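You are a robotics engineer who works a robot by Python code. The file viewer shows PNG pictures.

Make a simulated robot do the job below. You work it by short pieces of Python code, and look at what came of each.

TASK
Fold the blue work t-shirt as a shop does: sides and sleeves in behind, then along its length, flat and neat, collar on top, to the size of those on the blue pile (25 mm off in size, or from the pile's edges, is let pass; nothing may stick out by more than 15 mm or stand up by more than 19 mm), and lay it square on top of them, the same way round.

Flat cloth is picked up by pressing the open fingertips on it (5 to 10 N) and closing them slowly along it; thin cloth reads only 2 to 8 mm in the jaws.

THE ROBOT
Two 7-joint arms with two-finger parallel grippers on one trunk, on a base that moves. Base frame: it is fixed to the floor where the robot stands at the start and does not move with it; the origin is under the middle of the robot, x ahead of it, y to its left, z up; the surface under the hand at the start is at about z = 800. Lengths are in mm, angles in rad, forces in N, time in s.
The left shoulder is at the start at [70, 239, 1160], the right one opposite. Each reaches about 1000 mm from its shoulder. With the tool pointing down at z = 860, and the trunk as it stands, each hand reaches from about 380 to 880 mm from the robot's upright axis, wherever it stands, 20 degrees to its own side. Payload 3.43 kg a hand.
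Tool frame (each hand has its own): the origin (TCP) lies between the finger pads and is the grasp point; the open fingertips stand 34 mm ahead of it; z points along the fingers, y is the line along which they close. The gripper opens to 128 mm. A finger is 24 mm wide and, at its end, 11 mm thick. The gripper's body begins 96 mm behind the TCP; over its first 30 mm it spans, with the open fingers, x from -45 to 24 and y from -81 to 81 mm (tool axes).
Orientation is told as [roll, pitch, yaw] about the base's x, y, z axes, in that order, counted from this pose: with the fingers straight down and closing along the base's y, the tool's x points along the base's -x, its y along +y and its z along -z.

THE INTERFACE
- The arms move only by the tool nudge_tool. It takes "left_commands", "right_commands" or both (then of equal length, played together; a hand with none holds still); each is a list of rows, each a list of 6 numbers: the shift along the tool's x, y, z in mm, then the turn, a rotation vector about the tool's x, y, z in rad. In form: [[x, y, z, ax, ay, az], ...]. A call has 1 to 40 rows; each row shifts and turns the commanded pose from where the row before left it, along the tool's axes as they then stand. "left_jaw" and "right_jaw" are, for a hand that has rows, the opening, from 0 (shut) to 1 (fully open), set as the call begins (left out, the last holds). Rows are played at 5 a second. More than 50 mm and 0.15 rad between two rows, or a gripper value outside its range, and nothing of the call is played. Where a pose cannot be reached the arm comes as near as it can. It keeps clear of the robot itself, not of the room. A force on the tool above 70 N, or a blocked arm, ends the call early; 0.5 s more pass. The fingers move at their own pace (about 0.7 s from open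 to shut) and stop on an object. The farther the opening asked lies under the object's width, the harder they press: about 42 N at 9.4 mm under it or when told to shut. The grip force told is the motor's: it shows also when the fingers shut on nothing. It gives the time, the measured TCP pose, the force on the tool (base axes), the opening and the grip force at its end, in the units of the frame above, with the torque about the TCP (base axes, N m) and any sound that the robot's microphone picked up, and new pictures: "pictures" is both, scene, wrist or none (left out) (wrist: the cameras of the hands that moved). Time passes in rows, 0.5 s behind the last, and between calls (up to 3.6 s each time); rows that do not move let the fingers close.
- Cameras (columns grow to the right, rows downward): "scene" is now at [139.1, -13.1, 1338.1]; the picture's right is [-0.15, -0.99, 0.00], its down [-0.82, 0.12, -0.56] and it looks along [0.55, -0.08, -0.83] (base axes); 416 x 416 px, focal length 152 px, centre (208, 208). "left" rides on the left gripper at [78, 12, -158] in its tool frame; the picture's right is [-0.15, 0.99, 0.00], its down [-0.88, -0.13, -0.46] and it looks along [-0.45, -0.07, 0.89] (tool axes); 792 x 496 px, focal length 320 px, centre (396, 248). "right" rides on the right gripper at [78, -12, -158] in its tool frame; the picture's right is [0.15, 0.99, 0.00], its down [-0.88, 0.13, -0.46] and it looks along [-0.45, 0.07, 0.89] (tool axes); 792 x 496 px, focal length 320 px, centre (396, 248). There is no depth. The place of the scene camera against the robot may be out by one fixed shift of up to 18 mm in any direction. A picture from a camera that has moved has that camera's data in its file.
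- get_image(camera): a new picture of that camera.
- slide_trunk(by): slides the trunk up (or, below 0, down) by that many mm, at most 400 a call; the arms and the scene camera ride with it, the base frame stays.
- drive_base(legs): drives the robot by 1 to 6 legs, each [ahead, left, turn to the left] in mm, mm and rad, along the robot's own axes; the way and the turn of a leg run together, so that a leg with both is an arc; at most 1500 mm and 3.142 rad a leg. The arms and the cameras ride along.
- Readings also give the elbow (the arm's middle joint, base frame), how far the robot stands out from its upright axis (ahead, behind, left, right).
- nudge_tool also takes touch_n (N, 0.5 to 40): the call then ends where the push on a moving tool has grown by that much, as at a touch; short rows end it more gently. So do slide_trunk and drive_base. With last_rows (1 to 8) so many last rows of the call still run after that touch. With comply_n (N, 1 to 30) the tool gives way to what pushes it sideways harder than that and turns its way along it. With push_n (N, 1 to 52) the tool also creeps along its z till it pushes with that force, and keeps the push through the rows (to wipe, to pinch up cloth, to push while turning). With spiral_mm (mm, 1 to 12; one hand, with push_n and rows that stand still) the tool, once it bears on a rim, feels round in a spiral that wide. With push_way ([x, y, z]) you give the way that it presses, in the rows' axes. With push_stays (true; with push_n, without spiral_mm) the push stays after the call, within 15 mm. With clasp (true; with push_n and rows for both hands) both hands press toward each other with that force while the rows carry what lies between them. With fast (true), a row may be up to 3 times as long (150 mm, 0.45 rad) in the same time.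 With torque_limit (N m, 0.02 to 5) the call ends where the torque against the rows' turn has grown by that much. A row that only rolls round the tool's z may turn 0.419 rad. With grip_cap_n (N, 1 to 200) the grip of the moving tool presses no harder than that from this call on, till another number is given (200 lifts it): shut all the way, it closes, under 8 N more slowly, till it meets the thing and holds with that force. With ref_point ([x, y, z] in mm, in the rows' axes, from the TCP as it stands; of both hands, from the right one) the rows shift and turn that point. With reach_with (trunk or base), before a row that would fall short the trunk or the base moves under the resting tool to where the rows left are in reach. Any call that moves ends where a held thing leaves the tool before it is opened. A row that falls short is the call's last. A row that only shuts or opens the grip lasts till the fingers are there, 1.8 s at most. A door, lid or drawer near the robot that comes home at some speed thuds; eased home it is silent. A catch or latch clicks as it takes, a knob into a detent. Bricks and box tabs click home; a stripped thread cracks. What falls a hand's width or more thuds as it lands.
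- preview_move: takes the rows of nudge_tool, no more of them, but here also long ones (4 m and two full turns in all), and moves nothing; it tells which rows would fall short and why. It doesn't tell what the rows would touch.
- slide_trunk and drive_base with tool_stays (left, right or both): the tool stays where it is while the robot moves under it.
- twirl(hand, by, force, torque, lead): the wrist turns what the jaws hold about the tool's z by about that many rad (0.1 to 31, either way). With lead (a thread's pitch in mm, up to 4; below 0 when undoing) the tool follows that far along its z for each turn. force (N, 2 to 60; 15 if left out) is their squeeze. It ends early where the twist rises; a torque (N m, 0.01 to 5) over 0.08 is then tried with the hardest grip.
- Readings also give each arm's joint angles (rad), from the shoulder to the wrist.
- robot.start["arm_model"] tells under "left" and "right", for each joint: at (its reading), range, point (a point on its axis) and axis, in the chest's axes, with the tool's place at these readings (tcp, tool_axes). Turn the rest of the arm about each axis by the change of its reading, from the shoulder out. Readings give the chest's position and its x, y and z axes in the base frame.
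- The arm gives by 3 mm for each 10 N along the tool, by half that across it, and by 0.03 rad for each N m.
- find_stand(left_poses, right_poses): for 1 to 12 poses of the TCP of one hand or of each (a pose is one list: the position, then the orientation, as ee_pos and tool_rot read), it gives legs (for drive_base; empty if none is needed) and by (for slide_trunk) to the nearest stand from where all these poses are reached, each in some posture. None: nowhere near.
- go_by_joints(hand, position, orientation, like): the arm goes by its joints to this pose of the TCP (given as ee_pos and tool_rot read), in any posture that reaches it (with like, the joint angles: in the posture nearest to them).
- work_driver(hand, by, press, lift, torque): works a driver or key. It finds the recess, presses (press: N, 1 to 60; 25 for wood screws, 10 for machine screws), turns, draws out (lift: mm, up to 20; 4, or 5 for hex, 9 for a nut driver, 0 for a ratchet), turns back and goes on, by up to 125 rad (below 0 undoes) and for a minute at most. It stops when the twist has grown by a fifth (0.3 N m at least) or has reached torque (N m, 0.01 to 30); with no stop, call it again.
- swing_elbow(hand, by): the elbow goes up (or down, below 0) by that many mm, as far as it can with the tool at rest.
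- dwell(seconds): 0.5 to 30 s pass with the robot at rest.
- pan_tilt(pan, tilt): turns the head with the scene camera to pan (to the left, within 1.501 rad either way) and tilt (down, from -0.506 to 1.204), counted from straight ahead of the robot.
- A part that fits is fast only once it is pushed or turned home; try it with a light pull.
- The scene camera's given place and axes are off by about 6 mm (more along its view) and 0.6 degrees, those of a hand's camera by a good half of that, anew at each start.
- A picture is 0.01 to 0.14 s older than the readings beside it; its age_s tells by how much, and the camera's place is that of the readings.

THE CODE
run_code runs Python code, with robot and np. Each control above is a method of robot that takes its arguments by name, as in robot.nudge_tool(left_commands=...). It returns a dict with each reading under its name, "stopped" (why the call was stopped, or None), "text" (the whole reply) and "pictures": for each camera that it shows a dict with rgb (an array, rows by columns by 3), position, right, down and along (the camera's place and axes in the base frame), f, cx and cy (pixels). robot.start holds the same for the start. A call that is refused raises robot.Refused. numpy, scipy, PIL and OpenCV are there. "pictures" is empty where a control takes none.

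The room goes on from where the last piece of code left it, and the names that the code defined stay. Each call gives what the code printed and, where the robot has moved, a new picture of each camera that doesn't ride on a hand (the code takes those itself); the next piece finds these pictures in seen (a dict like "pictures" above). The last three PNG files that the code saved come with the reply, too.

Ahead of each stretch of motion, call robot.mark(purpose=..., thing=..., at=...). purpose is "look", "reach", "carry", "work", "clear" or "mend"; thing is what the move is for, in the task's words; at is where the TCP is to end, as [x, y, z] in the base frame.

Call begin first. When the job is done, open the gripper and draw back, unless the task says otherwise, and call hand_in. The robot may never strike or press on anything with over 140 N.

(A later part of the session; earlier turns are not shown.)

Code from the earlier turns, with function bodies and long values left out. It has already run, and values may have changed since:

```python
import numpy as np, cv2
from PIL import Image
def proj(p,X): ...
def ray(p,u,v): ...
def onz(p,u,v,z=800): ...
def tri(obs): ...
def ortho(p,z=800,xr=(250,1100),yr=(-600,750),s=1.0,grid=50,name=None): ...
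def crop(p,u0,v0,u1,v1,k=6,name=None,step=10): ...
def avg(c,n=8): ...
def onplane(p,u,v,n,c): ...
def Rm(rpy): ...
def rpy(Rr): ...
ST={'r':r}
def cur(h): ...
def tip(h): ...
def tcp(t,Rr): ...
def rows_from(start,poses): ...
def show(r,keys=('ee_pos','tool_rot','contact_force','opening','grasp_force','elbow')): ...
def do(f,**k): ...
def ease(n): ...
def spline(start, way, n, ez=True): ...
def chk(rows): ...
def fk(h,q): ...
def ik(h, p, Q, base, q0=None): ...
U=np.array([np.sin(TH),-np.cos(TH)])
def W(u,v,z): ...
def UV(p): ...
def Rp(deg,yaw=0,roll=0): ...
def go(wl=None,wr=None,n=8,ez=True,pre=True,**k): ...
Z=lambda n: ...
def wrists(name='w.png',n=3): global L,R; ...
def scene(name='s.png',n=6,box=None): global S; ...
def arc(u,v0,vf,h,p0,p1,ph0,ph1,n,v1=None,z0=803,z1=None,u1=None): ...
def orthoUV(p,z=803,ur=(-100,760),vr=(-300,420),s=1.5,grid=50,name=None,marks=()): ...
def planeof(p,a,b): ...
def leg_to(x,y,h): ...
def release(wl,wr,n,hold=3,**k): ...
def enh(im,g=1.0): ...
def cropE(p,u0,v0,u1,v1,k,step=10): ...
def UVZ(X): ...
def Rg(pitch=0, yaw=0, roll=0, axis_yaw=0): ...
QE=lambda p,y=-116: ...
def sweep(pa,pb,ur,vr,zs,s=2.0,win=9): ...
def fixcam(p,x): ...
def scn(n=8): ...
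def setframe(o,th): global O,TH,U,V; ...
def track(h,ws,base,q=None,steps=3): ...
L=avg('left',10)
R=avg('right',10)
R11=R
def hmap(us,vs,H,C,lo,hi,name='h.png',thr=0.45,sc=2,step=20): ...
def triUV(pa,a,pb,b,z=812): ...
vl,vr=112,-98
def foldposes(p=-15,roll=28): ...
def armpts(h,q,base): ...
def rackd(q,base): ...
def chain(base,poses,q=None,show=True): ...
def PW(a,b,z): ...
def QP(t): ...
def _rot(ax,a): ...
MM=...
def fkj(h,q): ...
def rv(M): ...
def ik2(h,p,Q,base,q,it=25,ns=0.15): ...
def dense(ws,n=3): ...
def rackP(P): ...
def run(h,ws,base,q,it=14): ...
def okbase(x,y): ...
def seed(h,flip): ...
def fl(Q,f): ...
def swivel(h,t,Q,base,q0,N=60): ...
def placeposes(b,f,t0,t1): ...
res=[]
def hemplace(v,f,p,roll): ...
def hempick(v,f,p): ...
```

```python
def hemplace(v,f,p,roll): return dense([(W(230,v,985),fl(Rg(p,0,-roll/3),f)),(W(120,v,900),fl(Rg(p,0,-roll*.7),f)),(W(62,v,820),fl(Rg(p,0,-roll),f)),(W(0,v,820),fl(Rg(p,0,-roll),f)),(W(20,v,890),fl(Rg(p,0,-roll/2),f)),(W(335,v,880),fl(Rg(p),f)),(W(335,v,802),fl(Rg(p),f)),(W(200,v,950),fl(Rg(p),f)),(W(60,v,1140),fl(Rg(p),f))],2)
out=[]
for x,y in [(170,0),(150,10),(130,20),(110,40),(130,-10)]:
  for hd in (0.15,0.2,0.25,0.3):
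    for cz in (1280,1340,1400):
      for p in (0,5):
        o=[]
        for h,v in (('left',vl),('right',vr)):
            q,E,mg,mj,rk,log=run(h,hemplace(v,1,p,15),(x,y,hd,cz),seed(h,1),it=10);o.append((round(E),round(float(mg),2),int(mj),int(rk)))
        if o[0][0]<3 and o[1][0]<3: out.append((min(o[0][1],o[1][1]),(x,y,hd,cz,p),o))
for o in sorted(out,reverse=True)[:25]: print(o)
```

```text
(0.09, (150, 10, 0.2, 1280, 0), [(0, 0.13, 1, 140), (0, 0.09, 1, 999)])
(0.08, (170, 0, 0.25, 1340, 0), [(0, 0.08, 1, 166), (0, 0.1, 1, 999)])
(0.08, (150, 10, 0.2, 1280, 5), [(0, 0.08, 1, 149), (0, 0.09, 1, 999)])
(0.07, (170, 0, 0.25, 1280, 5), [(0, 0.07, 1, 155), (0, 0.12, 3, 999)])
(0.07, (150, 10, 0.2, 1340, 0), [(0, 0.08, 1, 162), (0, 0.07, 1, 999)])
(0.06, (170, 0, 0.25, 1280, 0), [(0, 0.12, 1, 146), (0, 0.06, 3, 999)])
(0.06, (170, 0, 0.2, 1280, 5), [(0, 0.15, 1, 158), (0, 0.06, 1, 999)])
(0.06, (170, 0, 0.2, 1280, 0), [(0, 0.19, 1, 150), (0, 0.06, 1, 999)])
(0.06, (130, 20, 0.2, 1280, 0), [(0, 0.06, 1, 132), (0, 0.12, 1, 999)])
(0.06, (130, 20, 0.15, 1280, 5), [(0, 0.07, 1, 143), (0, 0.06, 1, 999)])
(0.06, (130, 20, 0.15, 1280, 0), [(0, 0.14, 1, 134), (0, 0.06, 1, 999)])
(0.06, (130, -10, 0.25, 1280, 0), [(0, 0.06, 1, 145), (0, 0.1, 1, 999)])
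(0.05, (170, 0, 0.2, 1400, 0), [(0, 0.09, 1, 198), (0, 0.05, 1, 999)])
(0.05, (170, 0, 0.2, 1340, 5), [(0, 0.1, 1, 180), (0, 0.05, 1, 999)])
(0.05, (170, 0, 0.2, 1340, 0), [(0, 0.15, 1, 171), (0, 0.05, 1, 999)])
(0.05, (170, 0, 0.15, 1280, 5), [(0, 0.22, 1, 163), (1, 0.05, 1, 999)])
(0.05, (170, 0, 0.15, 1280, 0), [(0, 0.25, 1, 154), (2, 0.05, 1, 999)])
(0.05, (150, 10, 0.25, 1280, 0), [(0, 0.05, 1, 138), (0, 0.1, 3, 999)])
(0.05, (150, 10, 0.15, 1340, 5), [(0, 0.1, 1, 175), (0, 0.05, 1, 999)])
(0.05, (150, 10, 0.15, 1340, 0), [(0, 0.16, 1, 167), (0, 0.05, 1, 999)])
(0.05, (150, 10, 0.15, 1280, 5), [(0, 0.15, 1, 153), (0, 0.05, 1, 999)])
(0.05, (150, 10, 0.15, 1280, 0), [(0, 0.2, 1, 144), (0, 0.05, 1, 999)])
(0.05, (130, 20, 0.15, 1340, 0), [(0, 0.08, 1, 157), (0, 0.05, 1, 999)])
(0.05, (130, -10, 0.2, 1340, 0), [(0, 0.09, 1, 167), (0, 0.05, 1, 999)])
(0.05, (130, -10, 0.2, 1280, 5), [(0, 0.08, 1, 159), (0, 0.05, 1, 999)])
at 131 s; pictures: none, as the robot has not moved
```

```python
def G(p=0,roll=0,yaw=180): return Rg(p,yaw,roll)
A_=(160,-120,-0.27,1280);B1=(170,-10,0.33,1290);B2=(165,-10,0.1,1290);C_=(180,-10,0.42,1450)
def seq(h):
    v=vl if h=='left' else vr;b=105 if h=='left' else -105
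    s=[]
    return v,b
def runseq(h,items,q,n=4):
    ws=dense([(a,b) for a,b,c in items],n);bs=[items[0][2]]
    for x,y in zip(items[:-1],items[1:]):
        for k in range(1,n+1): bs.append(tuple(np.array(x[2])+(np.array(y[2])-np.array(x[2]))*k/n))
    for i,((t,Q),b) in enumerate(zip(ws,bs)):
        q,e,P=ik2(h,tcp(t,Q),Q,b,q,it=10,ns=0.08)
        if i%n==0 or e>3: print('  ',i/n,'e',round(e),np.round(q,2),np.round(P[3]),int(rackP(P)) if h=='left' else '')
    return q
b0=(162,-100.7,0.076,1268)
for h,v,b,sg in (('left',vl,105,1),('left',vl,105,-1),('right',vr,-105,-1)):
    print(h,sg)
    it=[(tip(h),cur(h)[1],b0)]
    if h=='left': it+=[(W(520,40,900),G(-5,0,90*sg),A_)]
    it+=[(W(675,v,870),G(-3),A_),(W(675,v,802),G(-3),A_),(W(440,v,1020),G(-3),A_),(W(260,v,1000),G(-3),B1),(W(62,v,820),G(-3,-15),B1),(W(0,v,820),G(-3,-15),B1),(W(335,v,880),G(-3),B2),(W(335,v,802),G(-3),B2),(W(100,v,1120),G(-3),B2),
         (np.r_[720-b*0.7,280+b*0.7,1220],G(-10,0,225),C_),(PW(175,b,1170),fl(QP(35),1),C_),(PW(30,b,1020),fl(QP(25),1),C_),(PW(-125,b,872),fl(QP(15),1),C_),(PW(-185,b,872),fl(QP(15),1),C_)]
    runseq(h,it,np.array(ST['r'][h+'_joint angles']))
```

```text
left 1
   0.0 e 0 [ 1.6   0.35 -1.92  2.17 -1.93  1.31 -1.33] [ 614.  292. 1270.] 312
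   1.0 e 0 [ 1.47  0.31 -1.76  1.82 -1.8   1.4   0.23] [ 716.   78. 1236.] 399
   2.0 e 0 [ 1.42 -0.09 -1.75  1.06 -1.68  1.35  1.43] [ 674.  -85. 1212.] 399
   3.0 e 0 [ 1.34 -0.13 -1.82  0.95 -1.69  1.25  1.39] [ 659.  -98. 1176.] 399
   4.0 e 0 [ 1.71  0.5  -1.75  1.79 -1.52  1.43  1.53] [ 710.  161. 1332.] 399
   5.0 e 0 [ 1.64 -0.13 -1.73  1.34 -1.51  1.4   1.11] [ 581.  294. 1316.] 248
   6.0 e 0 [ 1.35  0.32 -1.8   1.35 -1.53  1.03  0.65] [ 507.  468. 1194.] 157
   7.0 e 0 [ 1.37  0.39 -1.83  1.31 -1.45  1.02  0.51] [ 489.  496. 1203.] 141
   8.0 e 0 [ 1.49 -0.03 -1.86  1.35 -1.64  1.26  1.29] [ 636.  234. 1248.] 261
   9.0 e 0 [ 1.35 -0.06 -1.88  1.24 -1.74  1.21  1.25] [ 625.  222. 1189.] 260
   10.0 e 0 [ 1.83  0.49 -1.7   1.68 -1.38  1.52  1.05] [ 568.  448. 1390.] 226
   11.0 e 0 [ 1.78  0.66 -1.75  2.01 -1.58  1.35  1.7 ] [ 367.  597. 1520.] 283
   12.0 e 0 [ 1.52  0.45 -1.66  0.87 -1.58  0.85  1.66] [ 443.  544. 1428.] 247
   13.0 e 0 [ 1.41  0.68 -1.83  1.29 -1.75  0.78  1.94] [ 360.  602. 1388.] 201
   14.0 e 0 [ 1.22  0.81 -1.91  1.45 -1.93  0.73  2.07] [ 295.  621. 1331.] 124
   15.0 e 0 [ 1.19  0.93 -1.92  1.62 -2.07  0.73  2.18] [ 245.  638. 1337.] 97
left -1
   0.0 e 0 [ 1.6   0.35 -1.92  2.17 -1.93  1.31 -1.33] [ 614.  292. 1270.] 312
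   1.0 e 0 [ 1.61  0.27 -1.93  1.82 -1.71  1.24 -2.88] [ 718.   64. 1285.] 399
   1.25 e 286 [ 2.34 -0.16 -2.52  1.74 -1.32  0.23 -2.95] [ 573.  -76. 1555.] 399
   1.5 e 379 [ 2.2  -0.23 -2.52  1.8  -2.81 -0.02 -0.99] [ 593. -113. 1503.] 399
   1.75 e 388 [ 1.84 -0.02 -2.52  1.52 -2.81 -0.48 -1.57] [ 685.  -45. 1372.] 399
   2.0 e 323 [ 1.82 -0.06 -2.52  1.45 -2.81 -0.39 -2.24] [ 682.  -60. 1361.] 399
   2.25 e 861 [ 1.83 -0.11 -2.52  1.45 -2.81 -0.17 -0.17] [ 672.  -82. 1365.] 399
   2.5 e 534 [ 1.79 -0.12 -2.52  1.37 -2.81 -0.29 -1.36] [ 673.  -86. 1349.] 399
   2.75 e 353 [ 1.69 -0.04 -2.52  1.35 -2.81 -0.39 -2.19] [ 691.  -55. 1308.] 399
   3.0 e 606 [ 1.68 -0.08 -2.52  1.3  -2.81 -0.33 -1.17] [ 685.  -72. 1304.] 399
   3.25 e 257 [ 1.79  0.06 -2.52  1.61 -2.81 -0.15 -2.69] [ 699.  -14. 1350.] 399
   3.5 e 721 [ 1.87  0.16 -2.52  1.61 -2.81 -0.38 -0.81] [ 701.   29. 1384.] 399
   3.75 e 234 [ 2.    0.25 -2.52  2.   -2.81  0.13 -2.95] [ 691.   74. 1431.] 399
   4.0 e 384 [ 2.41  0.46 -2.52  1.87 -2.81 -0.6  -2.5 ] [ 606.  184. 1556.] 399
   4.25 e 582 [ 2.11  0.21 -2.52  2.01 -2.81  0.03 -1.44] [ 639.  163. 1479.] 354
   4.5 e 694 [ 2.22 -0.01 -2.52  2.   -2.45  0.18  0.41] [ 582.  165. 1525.] 317
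   5.0 e 0 [ 1.9  -0.22 -2.11  1.34 -1.11  1.07  1.02] [ 569.  252. 1409.] 258
   6.0 e 0 [ 1.42  0.3  -1.92  1.35 -1.44  0.95  0.64] [ 515.  463. 1217.] 165
   7.0 e 0 [ 1.39  0.39 -1.86  1.31 -1.43  1.    0.51] [ 491.  495. 1209.] 143
   8.0 e 0 [ 1.49 -0.03 -1.87  1.35 -1.63  1.26  1.29] [ 636.  233. 1250.] 261
   9.0 e 0 [ 1.35 -0.06 -1.88  1.24 -1.74  1.21  1.25] [ 626.  222. 1190.] 260
   10.0 e 0 [ 1.83  0.49 -1.7   1.68 -1.38  1.52  1.05] [ 568.  448. 1390.] 226
   11.0 e 0 [ 1.78  0.66 -1.75  2.01 -1.58  1.35  1.7 ] [ 367.  597. 1520.] 283
   12.0 e 0 [ 1.52  0.45 -1.66  0.87 -1.58  0.85  1.66] [ 443.  544. 1428.] 247
   13.0 e 0 [ 1.41  0.68 -1.83  1.29 -1.75  0.78  1.94] [ 360.  602. 1388.] 201
   14.0 e 0 [ 1.22  0.81 -1.91  1.45 -1.93  0.73  2.07] [ 295.  621. 1331.] 124
   15.0 e 0 [ 1.19  0.93 -1.92  1.62 -2.07  0.73  2.18] [ 245.  638. 1337.] 97
right -1
   0.0 e 0 [ 1.59  1.18 -2.02  2.31 -2.08  1.2  -0.23] [ 467. -703. 1259.] 
   1.0 e 0 [ 1.46  0.71 -1.89  2.22 -1.93  1.31  1.32] [ 422. -706. 1233.] 
   2.0 e 0 [ 1.37  0.68 -1.98  2.13 -2.06  1.21  1.33] [ 427. -696. 1200.] 
   3.0 e 0 [ 1.74  0.12 -1.7   2.14 -1.54  1.39  1.75] [ 564. -501. 1349.] 
   4.0 e 1 [ 1.74  0.5  -1.84  2.46 -1.66  1.37  2.3 ] [ 734. -258. 1350.] 
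   5.0 e 0 [ 1.4  -0.11 -1.96  1.58 -1.67  1.46  2.09] [ 678.   -8. 1207.] 
   6.0 e 0 [ 1.35 -0.23 -1.91  1.35 -1.66  1.51  1.98] [ 646.   36. 1192.] 
   7.0 e 0 [ 1.48  0.47 -1.96  2.34 -1.99  1.35  2.06] [ 664. -366. 1243.] 
   8.0 e 0 [ 1.3   0.47 -1.99  2.23 -2.16  1.34  2.01] [ 648. -370. 1172.] 
   9.0 e 0 [ 1.9  -0.05 -1.61  1.86 -1.32  1.45  2.  ] [ 653. -148. 1428.] 
   10.0 e 0 [ 1.8   0.31 -1.82  1.62 -1.53  1.41  0.94] [ 752. -126. 1541.] 
   11.0 e 0 [ 1.61 -0.15 -1.92  0.81 -1.91  1.21 -0.12] [ 684.   55. 1457.] 
   12.0 e 0 [ 1.43 -0.12 -1.92  1.1  -2.01  1.26  0.18] [ 685.   44. 1382.] 
   13.0 e 0 [ 1.17 -0.19 -1.96  1.13 -2.09  1.22  0.34] [ 639.   55. 1280.] 
   14.0 e 0 [ 1.14 -0.21 -1.96  1.25 -2.15  1.3   0.48] [ 628.   60. 1269.]
at 131 s; pictures: none, as the robot has not moved
```

```python
S=scn()
ortho(S,z=800,xr=(350,1150),yr=(-900,-250),s=1.2,name='o.png')
a=orthoUV(R11,z=804,ur=(560,800),vr=(-180,200),s=2.5,grid=20,name='o2.png')
im=S['rgb'][110:240,240:400];Image.fromarray(im).resize((1120,910),Image.LANCZOS).save('c.png')
```

```text
at 131 s; pictures: o.png, o2.png, c.png
```

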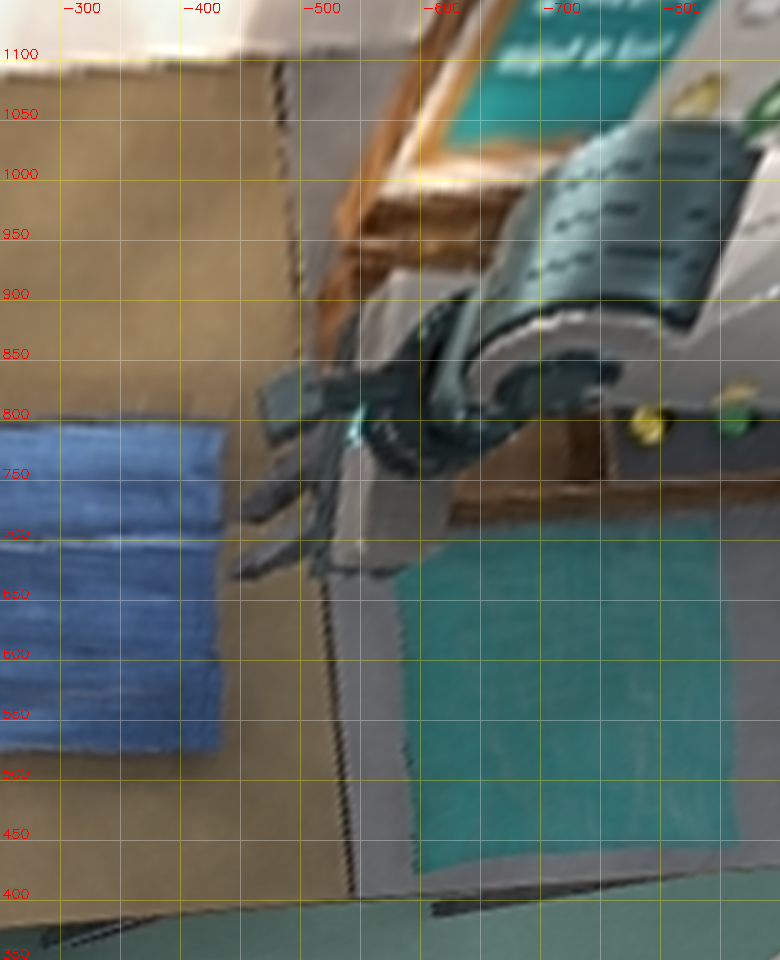

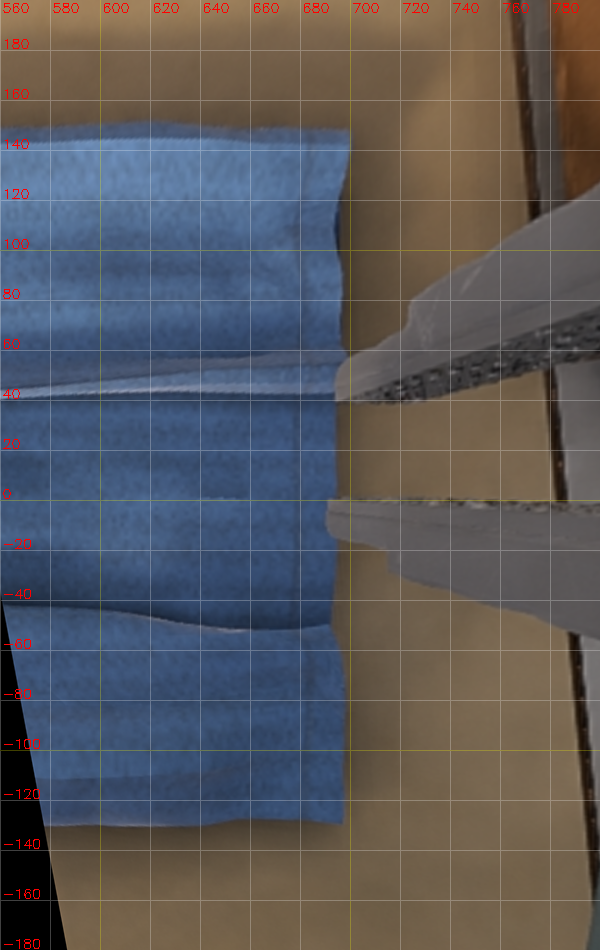

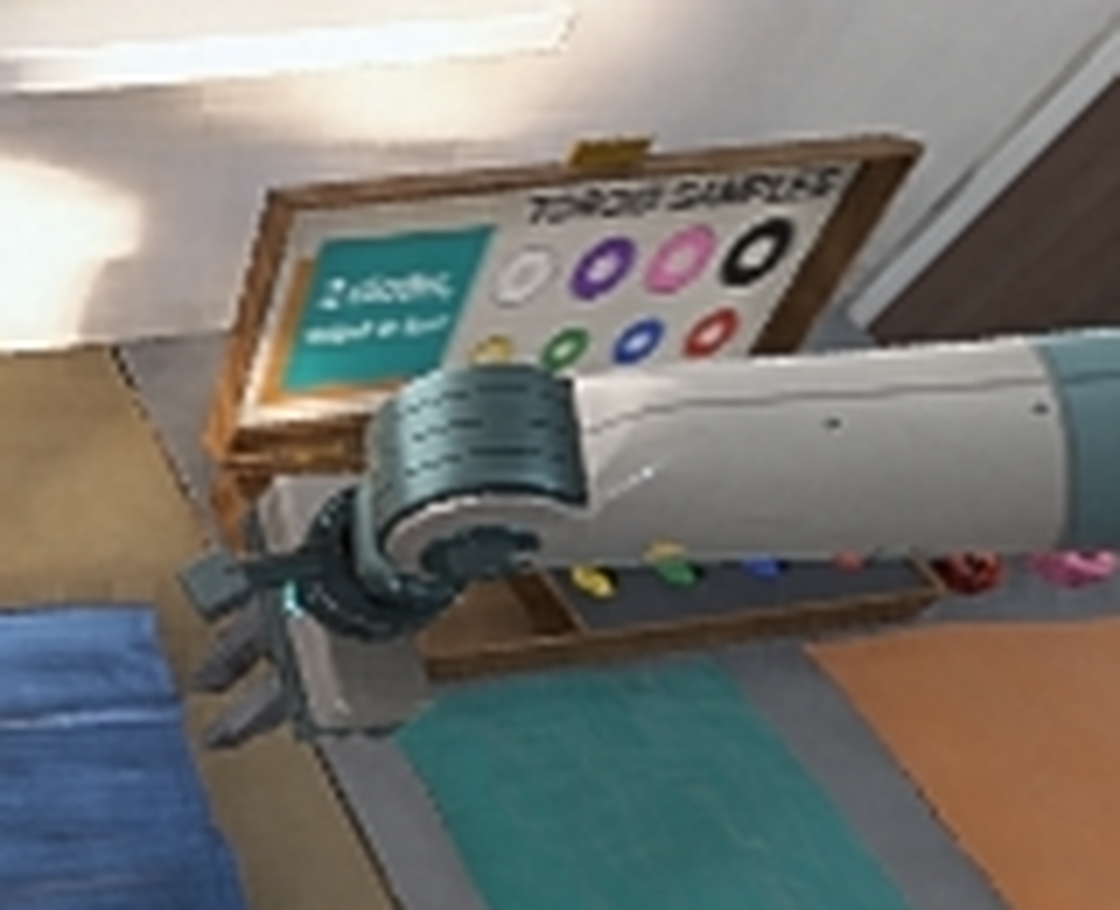

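```python
vl,vr=116,-100
robot.mark(purpose="reach",thing="blue work t-shirt's hem corners",at=[float(x) for x in tcp(W(676,vl,802),G(-2))])
r=do(robot.drive_base,legs=[[0,0,-0.35]],tool_stays='right')
print(UVZ(tip('left')),UVZ(tip('right')))
```

```text
t 134.1 stopped: None base [160.4, -104.5, -0.268] chest z 1271.1
  left {'ee_pos': [619.0, -192.4, 933.9], 'tool_rot': [-0.003, -0.176, -0.36], 'contact_force': [0.2, 0.0, -0.5], 'opening': 50.0, 'grasp_force': 0.2, 'elbow': [719.0, 110.0, 1281.0]} tip [ 624.5 -194.6  900.4]
  right {'ee_pos': [645.0, -412.1, 913.3], 'tool_rot': [0.204, -0.005, -1.585], 'contact_force': [-0.4, 0.3, 0.1], 'opening': 25.5, 'grasp_force': 0.2, 'elbow': [432.0, -685.0, 1255.0]} tip [ 651.9 -412.4  880. ]
[464.8 -30.9 900.4] [ 6.821e+02 -1.000e-01  8.800e+02]
at 134 s; pictures: scene
```

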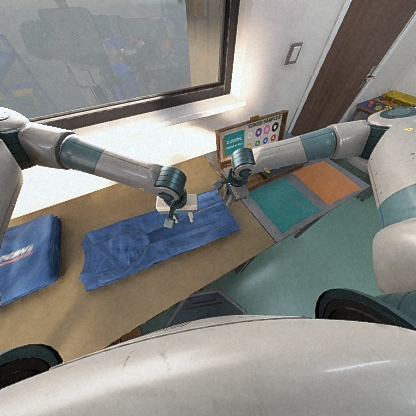

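```python
def handpts(h,p,Q):
    sy=12 if h=='left' else -12
    pts=[((78,sy,-158),28),((45,sy,-175),18)]
    for y in (-65,-30,0,30,65): pts+=[((-25,y,-112),22),((5,y,-112),22),((-10,y*0.8,-145),35)]
    for z in (-170,-210,-250): pts.append(((0,0,z),48))
    for z in (20,-10,-40,-70): pts+=[((0,30,z),14),((0,-30,z),14)]
    return np.array([p+Q@np.array(a,float) for a,r in pts]),np.array([r for a,r in pts])
def clear(PL,PR):
    d=[]
    for (p,Q),(q,Rr) in zip(PL,PR):
        a,ra=handpts('left',p,Q);b,rb=handpts('right',q,Rr)
        d.append((np.linalg.norm(a[:,None]-b[None],axis=2)-ra[:,None]-rb[None]).min())
    return np.round(d).astype(int)
def play(PL,PR,**k):
    kw={}
    if PL: kw['left_commands']=rows_from(cur('left'),PL)
    if PR: kw['right_commands']=rows_from(cur('right'),PR)
    print({h:chk(v) for h,v in kw.items()})
    if PL and PR: print('clear',clear(PL,PR).min())
    t=robot.preview_move(**kw)['text']
    if 'every row' not in t: print('NOT RUN:',t); return None
    return do(robot.nudge_tool,**kw,**k)
wl=[(W(500,70,900),G(-7,0,45)),(W(570,112,890),G(-4,0,115)),(W(672,vl,850),G(-2,0,180))]
wr=[(W(672,vr,850),G(-2,0,-180))]
n=32
PL=spline(cur('left'),wl,n);PR=spline(cur('right'),wr,22);PR+= [PR[-1]]*(n-22)
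print(clear(PL,PR),chk(rows_from(cur('left'),PL)),chk(rows_from(cur('right'),PR)))
```

```text
[27 26 26 23 21 23 29 38 41 27 16  9  6  9 18 31 46 50 44 41 39 35 31 30
 34 41 48 55 61 62 62 62] (np.float64(11.1), np.float64(0.141)) (np.float64(5.8), np.float64(0.093))
at 134 s; pictures: none, as the robot has not moved
```

```python
wl=[(W(480,90,900),G(-7,0,45)),(W(555,150,892),G(-4,0,118)),(W(672,vl,850),G(-2,0,180))]
PL=spline(cur('left'),wl,n);PR=spline(cur('right'),wr,17);PR+= [PR[-1]]*(n-17)
print(clear(PL,PR))
if clear(PL,PR).min()>=22:
    r=play(PL,PR,left_jaw=52/128,right_jaw=52/128)
    wrists('w.png',6)
    a=orthoUV(L,z=804,ur=(580,780),vr=(-20,200),s=3,grid=20);b=orthoUV(R,z=804,ur=(580,780),vr=(-180,40),s=3,grid=20)
    Image.fromarray(np.hstack([a,b])).save('o.png')
```

```text
[ 28  28  28  27  28  33  42  54  62  55  51  51  54  61  71  84  98 103
  95  88  83  76  68  63  62  64  66  69  72  69  65  62]
{'left_commands': (np.float64(13.3), np.float64(0.141)), 'right_commands': (np.float64(7.5), np.float64(0.121))}
clear 27
t 141.0 stopped: None base [160.4, -104.6, -0.268] chest z 1270.1
  left {'ee_pos': [767.1, -404.4, 883.5], 'tool_rot': [-0.004, 0.033, 3.122], 'contact_force': [-0.2, 0.0, -0.4], 'opening': 53.0, 'grasp_force': 0.0, 'elbow': [664.0, -82.0, 1184.0]} tip [ 768.2 -404.3  849.5]
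  right {'ee_pos': [551.3, -401.0, 883.7], 'tool_rot': [-0.002, 0.037, 3.129], 'contact_force': [0.9, 0.1, 0.4], 'opening': 52.4, 'grasp_force': 0.1, 'elbow': [400.0, -699.0, 1189.0]} tip [ 552.6 -400.9  849.7]
  ["left joints allow a turn about the tool's z of: [4.363, -1.571]", "right joints allow a turn about the tool's z of: [2.094, -4.538]"]
at 141 s; pictures: scene, w.png, o.png
```

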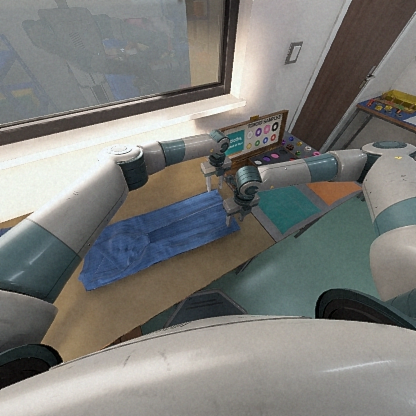

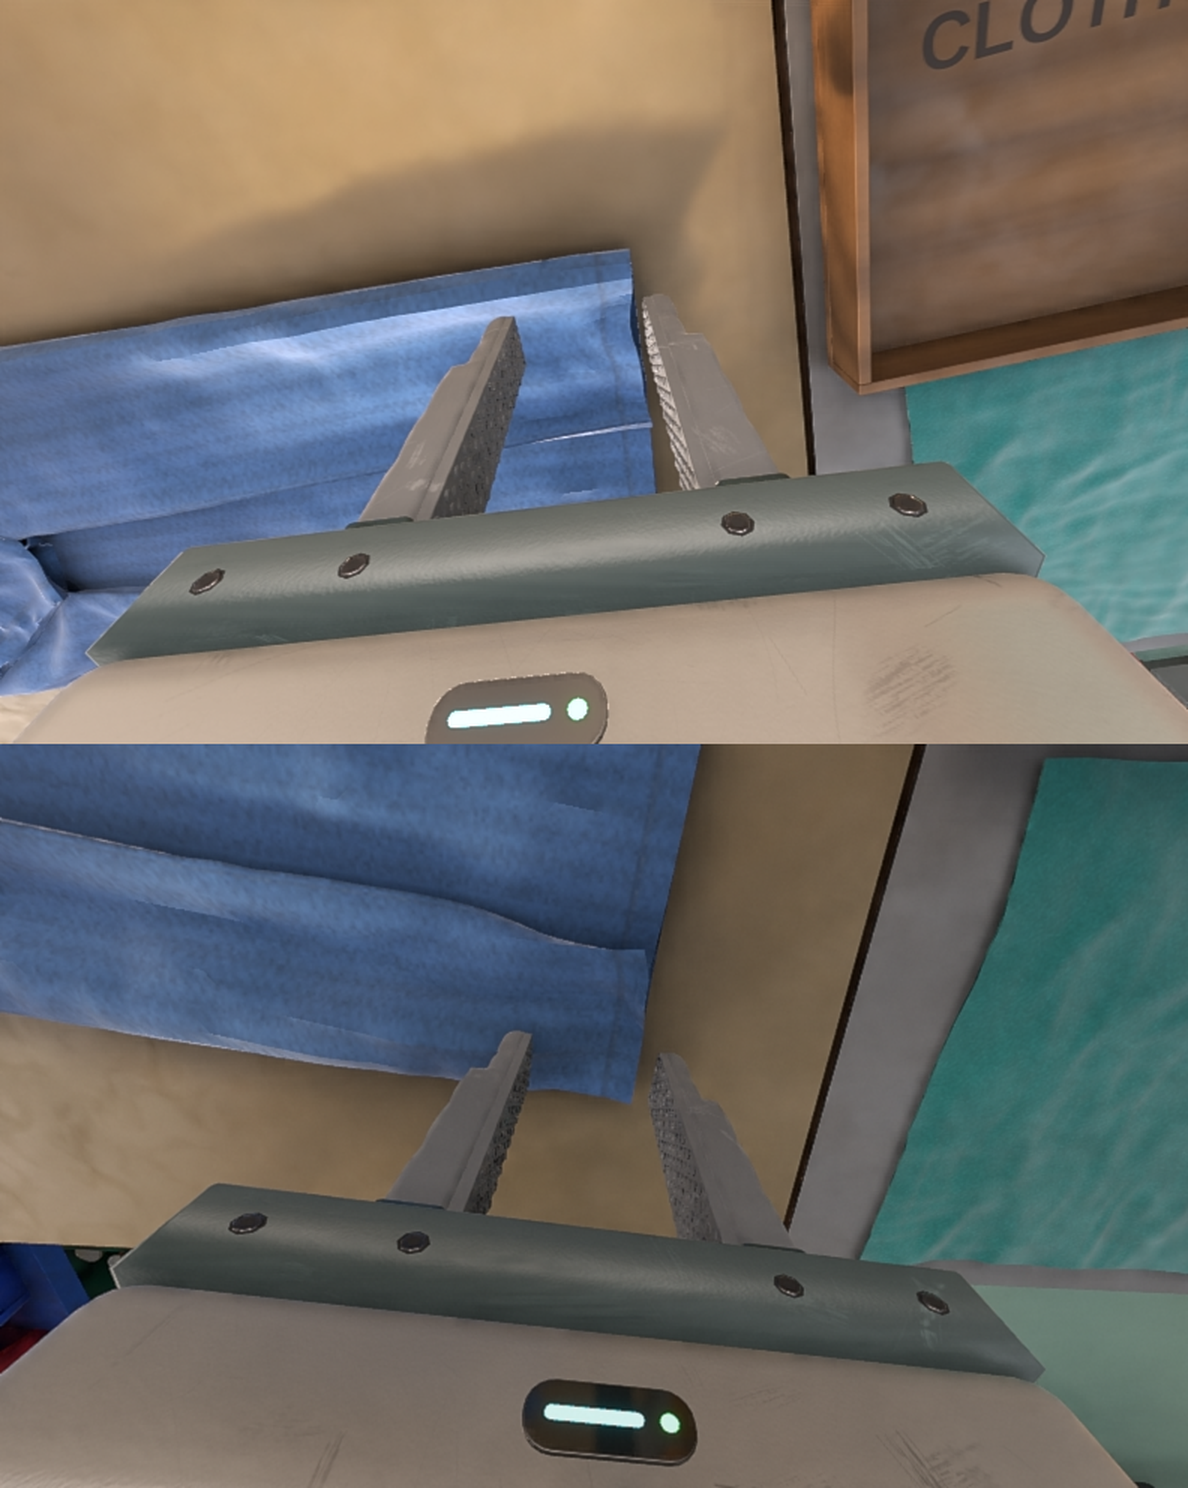

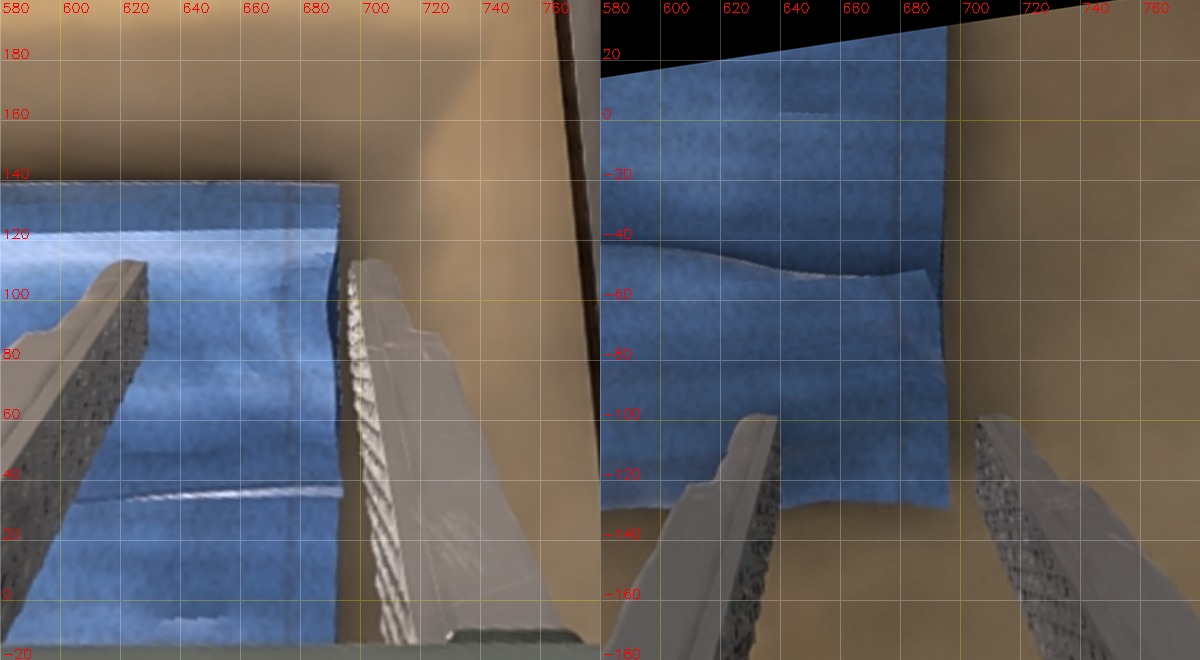

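```python
for h,p_ in (('left',L),('right',R)):
    p,Q=cur(h);w=ST['r'][h+'_opening']/2
    o=np.array(p_['position'])
    for s in (-1,1):
        X=p+Q@[6,s*w,34];Y=o+(X-o)*(804-o[2])/(X[2]-o[2]);print(h,np.round(UVZ(X),1),np.round(UV(Y),1))
Qg=G(-2,4)
r=go([(W(677,114,811),Qg)],[(W(677,-101,811),Qg)],7)
r=do(robot.nudge_tool,left_commands=Z(6),right_commands=Z(6),push_n=7)
print(UVZ(tip('left')),UVZ(tip('right')))
wrists('w.png',4)
```

```text
left [645.7 122.2 849.8] [636.6 107. ]
left [698.7 122.  849.6] [702.1 106.8]
right [646.  -93.7 850. ] [ 642.7 -109.1]
right [698.4 -93.5 849.9] [ 707.5 -108.9]
{'left_commands': (np.float64(7.3), np.float64(0.012)), 'right_commands': (np.float64(7.3), np.float64(0.013))}
t 142.9 stopped: None base [160.4, -104.5, -0.268] chest z 1270.1
  left {'ee_pos': [765.6, -411.2, 844.8], 'tool_rot': [-0.063, 0.038, 3.13], 'contact_force': [-0.1, 0.0, -0.1], 'opening': 53.0, 'grasp_force': 0.0, 'elbow': [640.0, -114.0, 1164.0]} tip [ 766.9 -409.1  810.9]
  right {'ee_pos': [549.2, -407.8, 845.0], 'tool_rot': [-0.07, 0.031, 3.126], 'contact_force': [-0.4, 0.0, 1.0], 'opening': 52.4, 'grasp_force': 0.2, 'elbow': [379.0, -707.0, 1167.0]} tip [ 550.3 -405.4  811.1]
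  ["left joints allow a turn about the tool's z of: [4.189, -1.745]", "right joints allow a turn about the tool's z of: [1.92, -4.363]"]
t 144.6 stopped: None base [160.4, -104.5, -0.268] chest z 1270.2
  left {'ee_pos': [765.6, -411.1, 836.2], 'tool_rot': [-0.066, 0.04, 3.128], 'contact_force': [-0.8, 0.4, 5.6], 'opening': 53.0, 'grasp_force': 0.0, 'elbow': [636.0, -118.0, 1159.0]} tip [ 767.  -408.9  802.3]
  right {'ee_pos': [549.7, -407.3, 837.8], 'tool_rot': [-0.071, 0.031, 3.128], 'contact_force': [-0.6, 0.2, 3.6], 'opening': 52.4, 'grasp_force': 0.1, 'elbow': [379.0, -706.0, 1162.0]} tip [ 550.8 -404.9  803.9]
  ["left joints allow a turn about the tool's z of: [4.189, -1.745]", "right joints allow a turn about the tool's z of: [1.92, -4.363]"]
[676.8 114.9 802.3] [ 676.2 -101.3  803.9]
at 145 s; pictures: scene, w.png
```

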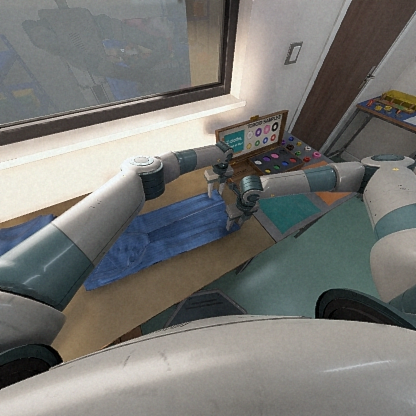

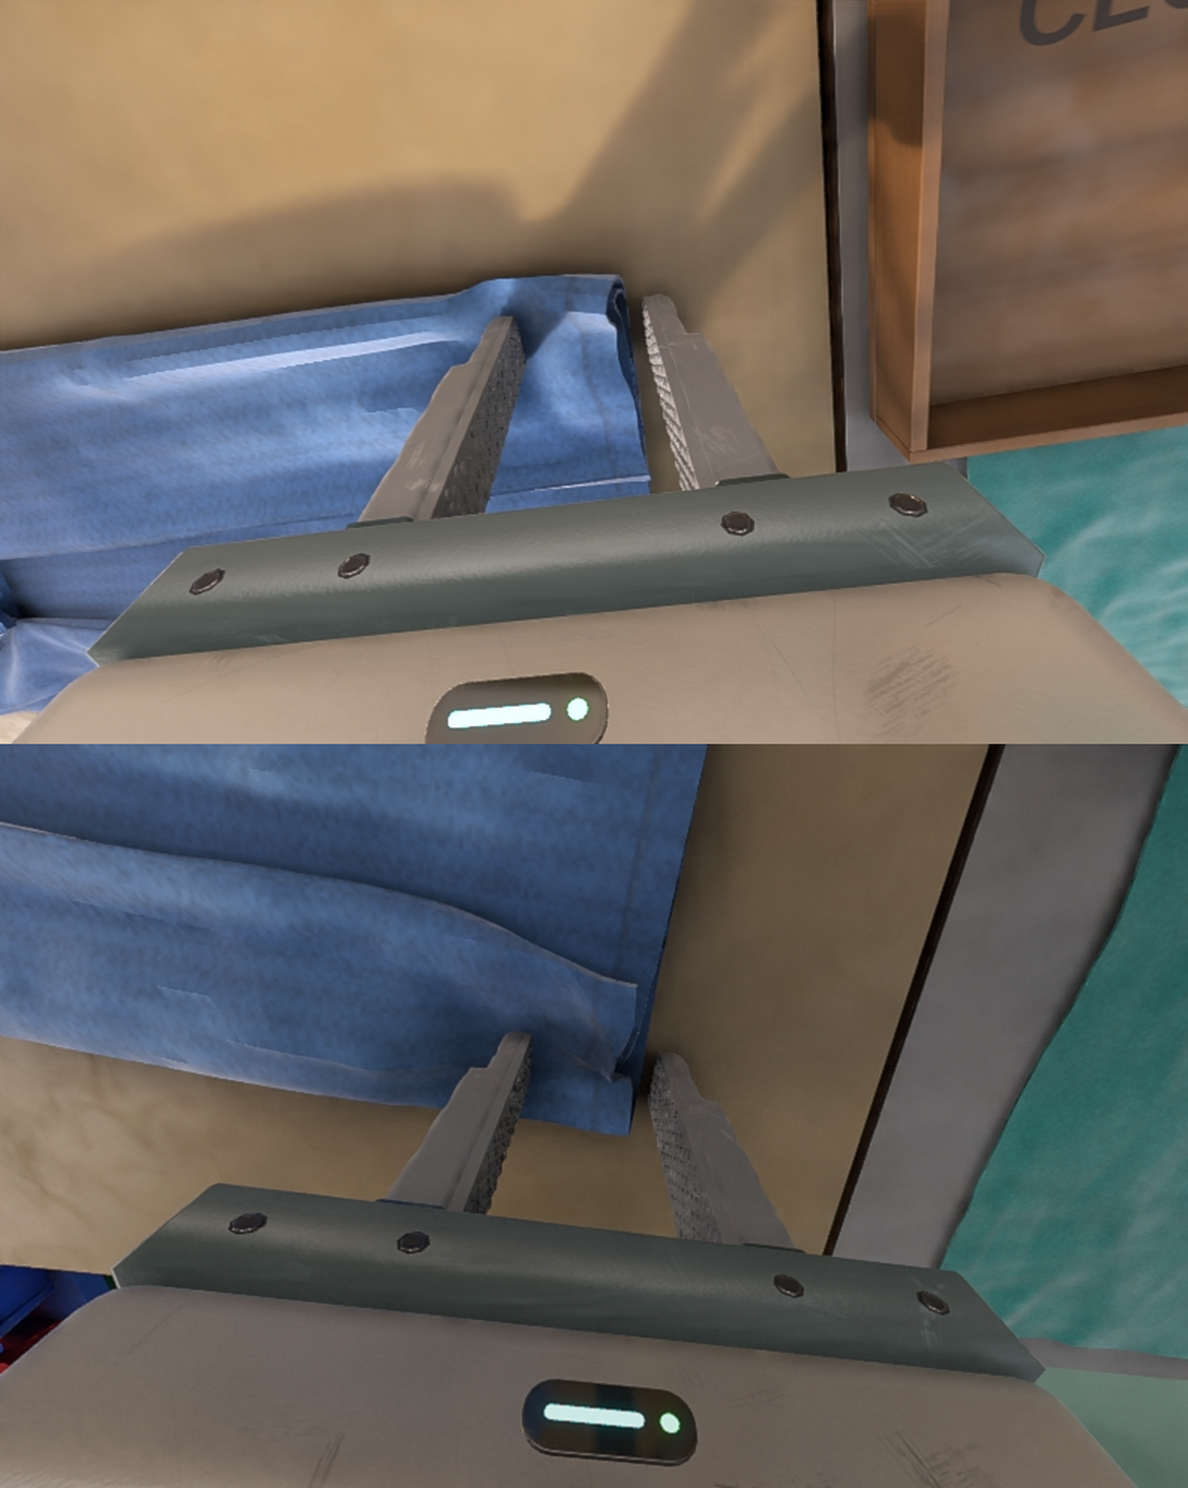

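```python
r=do(robot.nudge_tool,left_commands=Z(3),right_commands=Z(3),push_n=7.5)
def inrows(h,d,n=5,m=3):
    Q=cur(h)[1];x=Q.T@np.r_[d,0]
    return [[float(a) for a in x]+[0,0,0]]*n+Z(m)
robot.mark(purpose="work",thing="blue work t-shirt's hem corners",at=[float(x) for x in tcp(W(656,114,802),Qg)])
r=do(robot.nudge_tool,left_commands=inrows('left',-4*U),right_commands=inrows('right',-4*U),push_n=7,grip_cap_n=20,left_jaw=0,right_jaw=0)
print(UVZ(tip('left')),UVZ(tip('right')))
wrists('w.png',4)
```

```text
t 145.5 stopped: None base [160.3, -104.5, -0.268] chest z 1270.2
  left {'ee_pos': [765.7, -411.1, 836.1], 'tool_rot': [-0.065, 0.038, 3.128], 'contact_force': [-1.2, 1.1, 6.9], 'opening': 53.0, 'grasp_force': 0.2, 'elbow': [635.0, -118.9, 1159.0]} tip [ 767.  -408.9  802.2]
  right {'ee_pos': [549.7, -407.0, 837.0], 'tool_rot': [-0.071, 0.031, 3.128], 'contact_force': [0.3, 0.5, 6.9], 'opening': 52.2, 'grasp_force': 0.1, 'elbow': [379.0, -706.0, 1162.0]} tip [ 550.8 -404.6  803.1]
  ["left joints allow a turn about the tool's z of: [4.189, -1.745]", "right joints allow a turn about the tool's z of: [1.92, -4.363]"]
t 148.2 stopped: None base [160.4, -104.5, -0.268] chest z 1270.2
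  left {'ee_pos': [766.0, -390.6, 836.8], 'tool_rot': [-0.068, 0.035, 3.131], 'contact_force': [-0.5, 1.4, 8.0], 'opening': 7.2, 'grasp_force': 22.0, 'elbow': [650.0, -94.0, 1160.0]} tip [ 767.2 -388.3  802.9]
  right {'ee_pos': [551.0, -387.0, 838.3], 'tool_rot': [-0.072, 0.037, 3.126], 'contact_force': [0.9, 0.9, 9.3], 'opening': 4.6, 'grasp_force': 18.0, 'elbow': [392.0, -695.0, 1155.0]} tip [ 552.3 -384.6  804.4]
  ["left joints allow a turn about the tool's z of: [4.189, -1.745]", "right joints allow a turn about the tool's z of: [1.92, -4.538]"]
[656.2 114.8 802.9] [ 655.9 -100.1  804.4]
at 148 s; pictures: scene, w.png
```

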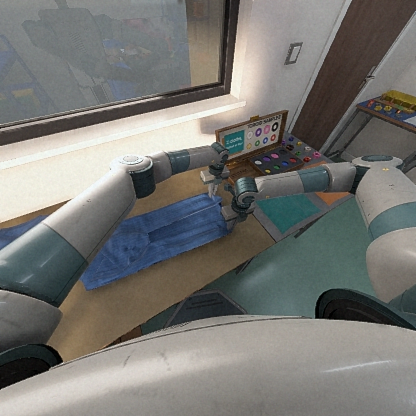

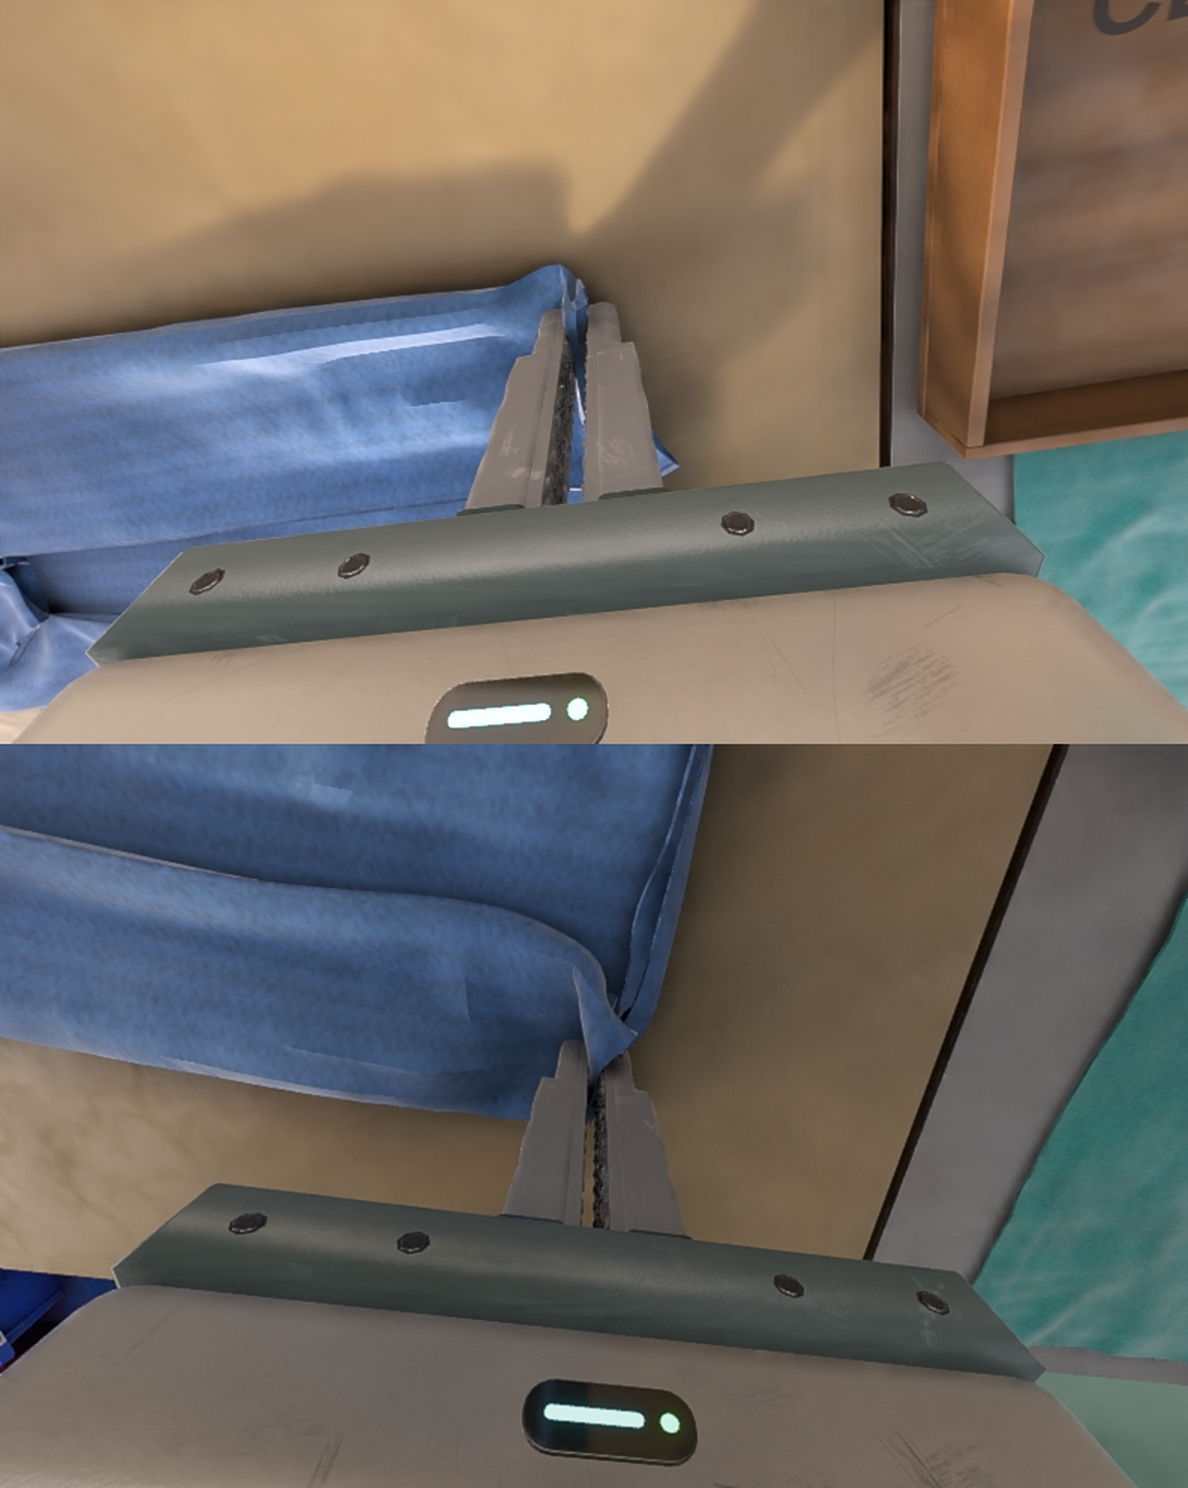

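```python
vl,vr=114.8,-100.1
A_=(160.4,-104.5,-0.268,1270)
qa={h:np.array(ST['r'][h+'_joint angles']) for h in ('left','right')}
for B1 in [(150,-10,0.3,1275),(160,-10,0.28,1275),(140,0,0.28,1275)]:
  for u,z in ((370,1060),(340,1068),(310,1060)):
    for p in (0,6):
        o=[]
        for h,v in (('left',vl),('right',vr)):
            ws=dense([(W(590,v,875),G(-2)),(W(u,v,z),G(p))],4)
            q,E,mg,mj,rk,log=run(h,ws,A_,qa[h],it=10);a=(round(E),round(float(mg),2),int(mj))
            bs=[tuple(np.array(A_)+(np.array(B1)-np.array(A_))*k/6) for k in range(7)]
            q,E,mg,mj,rk,log=run(h,[ws[-1]]*7,bs,q,it=10);b=(round(E),round(float(mg),2),int(mj))
            ws=dense([ws[-1],(W(250,v,1015),G(p,-3)),(W(150,v,920),G(p/2,-9)),(W(64,v,820),G(0,-15)),(W(0,v,820),G(0,-15))],2)
            q,E,mg,mj,rk,log=run(h,ws,B1,q,it=10);o.append((a,b,(round(E),round(float(mg),2),int(mj),log[-1][2:])))
        print(B1,u,p,o)
```

```text
(150, -10, 0.3, 1275) 370 0 [((0, 0.49, 1), (33, 0.05, 1), (33, 0.05, 1, (2, 0.74))), ((0, 0.28, 3), (20, 0.05, 3), (20, 0.05, 3, (1, 0.15)))]
(150, -10, 0.3, 1275) 370 6 [((0, 0.49, 1), (93, 0.05, 1), (91, 0.05, 1, (2, 0.74))), ((0, 0.28, 3), (0, 0.05, 3), (0, 0.05, 3, (1, 0.15)))]
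(150, -10, 0.3, 1275) 340 0 [((0, 0.49, 1), (0, 0.08, 1), (0, 0.08, 1, (2, 0.74))), ((0, 0.28, 3), (9, 0.05, 3), (9, 0.05, 3, (1, 0.15)))]
(150, -10, 0.3, 1275) 340 6 [((0, 0.47, 5), (11, 0.05, 1), (11, 0.05, 1, (2, 0.74))), ((0, 0.28, 3), (0, 0.09, 3), (0, 0.09, 3, (1, 0.15)))]
(150, -10, 0.3, 1275) 310 0 [((0, 0.49, 1), (0, 0.15, 1), (0, 0.15, 1, (2, 0.74))), ((0, 0.26, 1), (0, 0.06, 3), (0, 0.06, 3, (1, 0.15)))]
(150, -10, 0.3, 1275) 310 6 [((0, 0.47, 5), (0, 0.09, 1), (0, 0.09, 1, (2, 0.74))), ((0, 0.26, 1), (0, 0.13, 3), (0, 0.13, 3, (1, 0.15)))]
(160, -10, 0.28, 1275) 370 0 [((0, 0.49, 1), (0, 0.05, 1), (0, 0.05, 1, (2, 0.73))), ((0, 0.28, 3), (24, 0.05, 3), (24, 0.05, 3, (1, 0.13)))]
(160, -10, 0.28, 1275) 370 6 [((0, 0.49, 1), (41, 0.05, 1), (41, 0.05, 1, (2, 0.73))), ((0, 0.28, 3), (4, 0.05, 3), (4, 0.05, 3, (1, 0.13)))]
(160, -10, 0.28, 1275) 340 0 [((0, 0.49, 1), (0, 0.12, 1), (0, 0.12, 1, (2, 0.73))), ((0, 0.28, 3), (11, 0.05, 3), (11, 0.05, 3, (1, 0.13)))]
(160, -10, 0.28, 1275) 340 6 [((0, 0.47, 5), (0, 0.07, 1), (0, 0.07, 1, (2, 0.73))), ((0, 0.28, 3), (0, 0.08, 3), (0, 0.08, 3, (1, 0.13)))]
(160, -10, 0.28, 1275) 310 0 [((0, 0.49, 1), (0, 0.19, 1), (0, 0.19, 1, (2, 0.73))), ((0, 0.26, 1), (0, 0.05, 3), (0, 0.05, 3, (1, 0.13)))]
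(160, -10, 0.28, 1275) 310 6 [((0, 0.47, 5), (0, 0.14, 1), (0, 0.14, 1, (2, 0.73))), ((0, 0.26, 1), (0, 0.12, 3), (0, 0.12, 3, (1, 0.13)))]
(140, 0, 0.28, 1275) 370 0 [((0, 0.49, 1), (52, 0.05, 1), (52, 0.05, 1, (2, 0.75))), ((0, 0.28, 3), (12, 0.05, 3), (12, 0.05, 3, (1, 0.16)))]
(140, 0, 0.28, 1275) 370 6 [((0, 0.49, 1), (134, 0.05, 1), (132, 0.05, 1, (2, 0.74))), ((0, 0.28, 3), (0, 0.08, 3), (0, 0.08, 3, (1, 0.16)))]
(140, 0, 0.28, 1275) 340 0 [((0, 0.49, 1), (0, 0.06, 1), (0, 0.06, 1, (2, 0.75))), ((0, 0.28, 3), (1, 0.05, 3), (1, 0.05, 3, (1, 0.16)))]
(140, 0, 0.28, 1275) 340 6 [((0, 0.47, 5), (32, 0.05, 1), (32, 0.05, 1, (2, 0.75))), ((0, 0.28, 3), (0, 0.12, 3), (0, 0.12, 3, (1, 0.16)))]
(140, 0, 0.28, 1275) 310 0 [((0, 0.49, 1), (0, 0.14, 1), (0, 0.14, 1, (2, 0.75))), ((0, 0.26, 1), (0, 0.08, 3), (0, 0.08, 3, (1, 0.16)))]
(140, 0, 0.28, 1275) 310 6 [((0, 0.47, 5), (0, 0.07, 1), (0, 0.07, 1, (2, 0.74))), ((0, 0.26, 1), (0, 0.16, 3), (0, 0.16, 3, (1, 0.16)))]
at 148 s; pictures: none, as the robot has not moved
```

```python
robot.mark(purpose="work",thing="blue work t-shirt (fold along its length)",at=[float(x) for x in tcp(W(64,vl,820),G(0,-15))])
def w1(v): return [(W(640,v,826),G(-2,3)),(W(580,v,885),G(-1,2)),(W(480,v,982),G(0,1)),(W(380,v,1056),G(2,0)),(W(305,v,1060),G(3,-1))]
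r=go(w1(vl),w1(vr),22,grip_cap_n=30,left_jaw=0,right_jaw=0)
wrists('w.png',3)
S=scn();Image.fromarray(S['rgb']).resize((1040,1040),Image.LANCZOS).save('s.png')
```

```text
{'left_commands': (np.float64(27.9), np.float64(0.008)), 'right_commands': (np.float64(27.8), np.float64(0.009))}
t 154.1 stopped: None base [160.4, -104.5, -0.268] chest z 1270.6
  left {'ee_pos': [773.7, -35.7, 1089.7], 'tool_rot': [0.019, -0.056, 3.126], 'contact_force': [-0.1, 0.3, -0.7], 'opening': 6.7, 'grasp_force': 26.4, 'elbow': [680.0, 289.0, 1297.0]} tip [ 771.8  -36.3 1055.8]
  right {'ee_pos': [560.5, -32.5, 1088.8], 'tool_rot': [0.021, -0.054, 3.121], 'contact_force': [-0.2, -1.2, -0.7], 'opening': 4.2, 'grasp_force': 25.8, 'elbow': [592.0, -364.0, 1296.0]} tip [ 558.7  -33.2 1054.9]
  ["left joints allow a turn about the tool's z of: [4.363, -1.571]", "right joints allow a turn about the tool's z of: [1.222, -4.712]"]
at 154 s; pictures: scene, w.png, s.png
```

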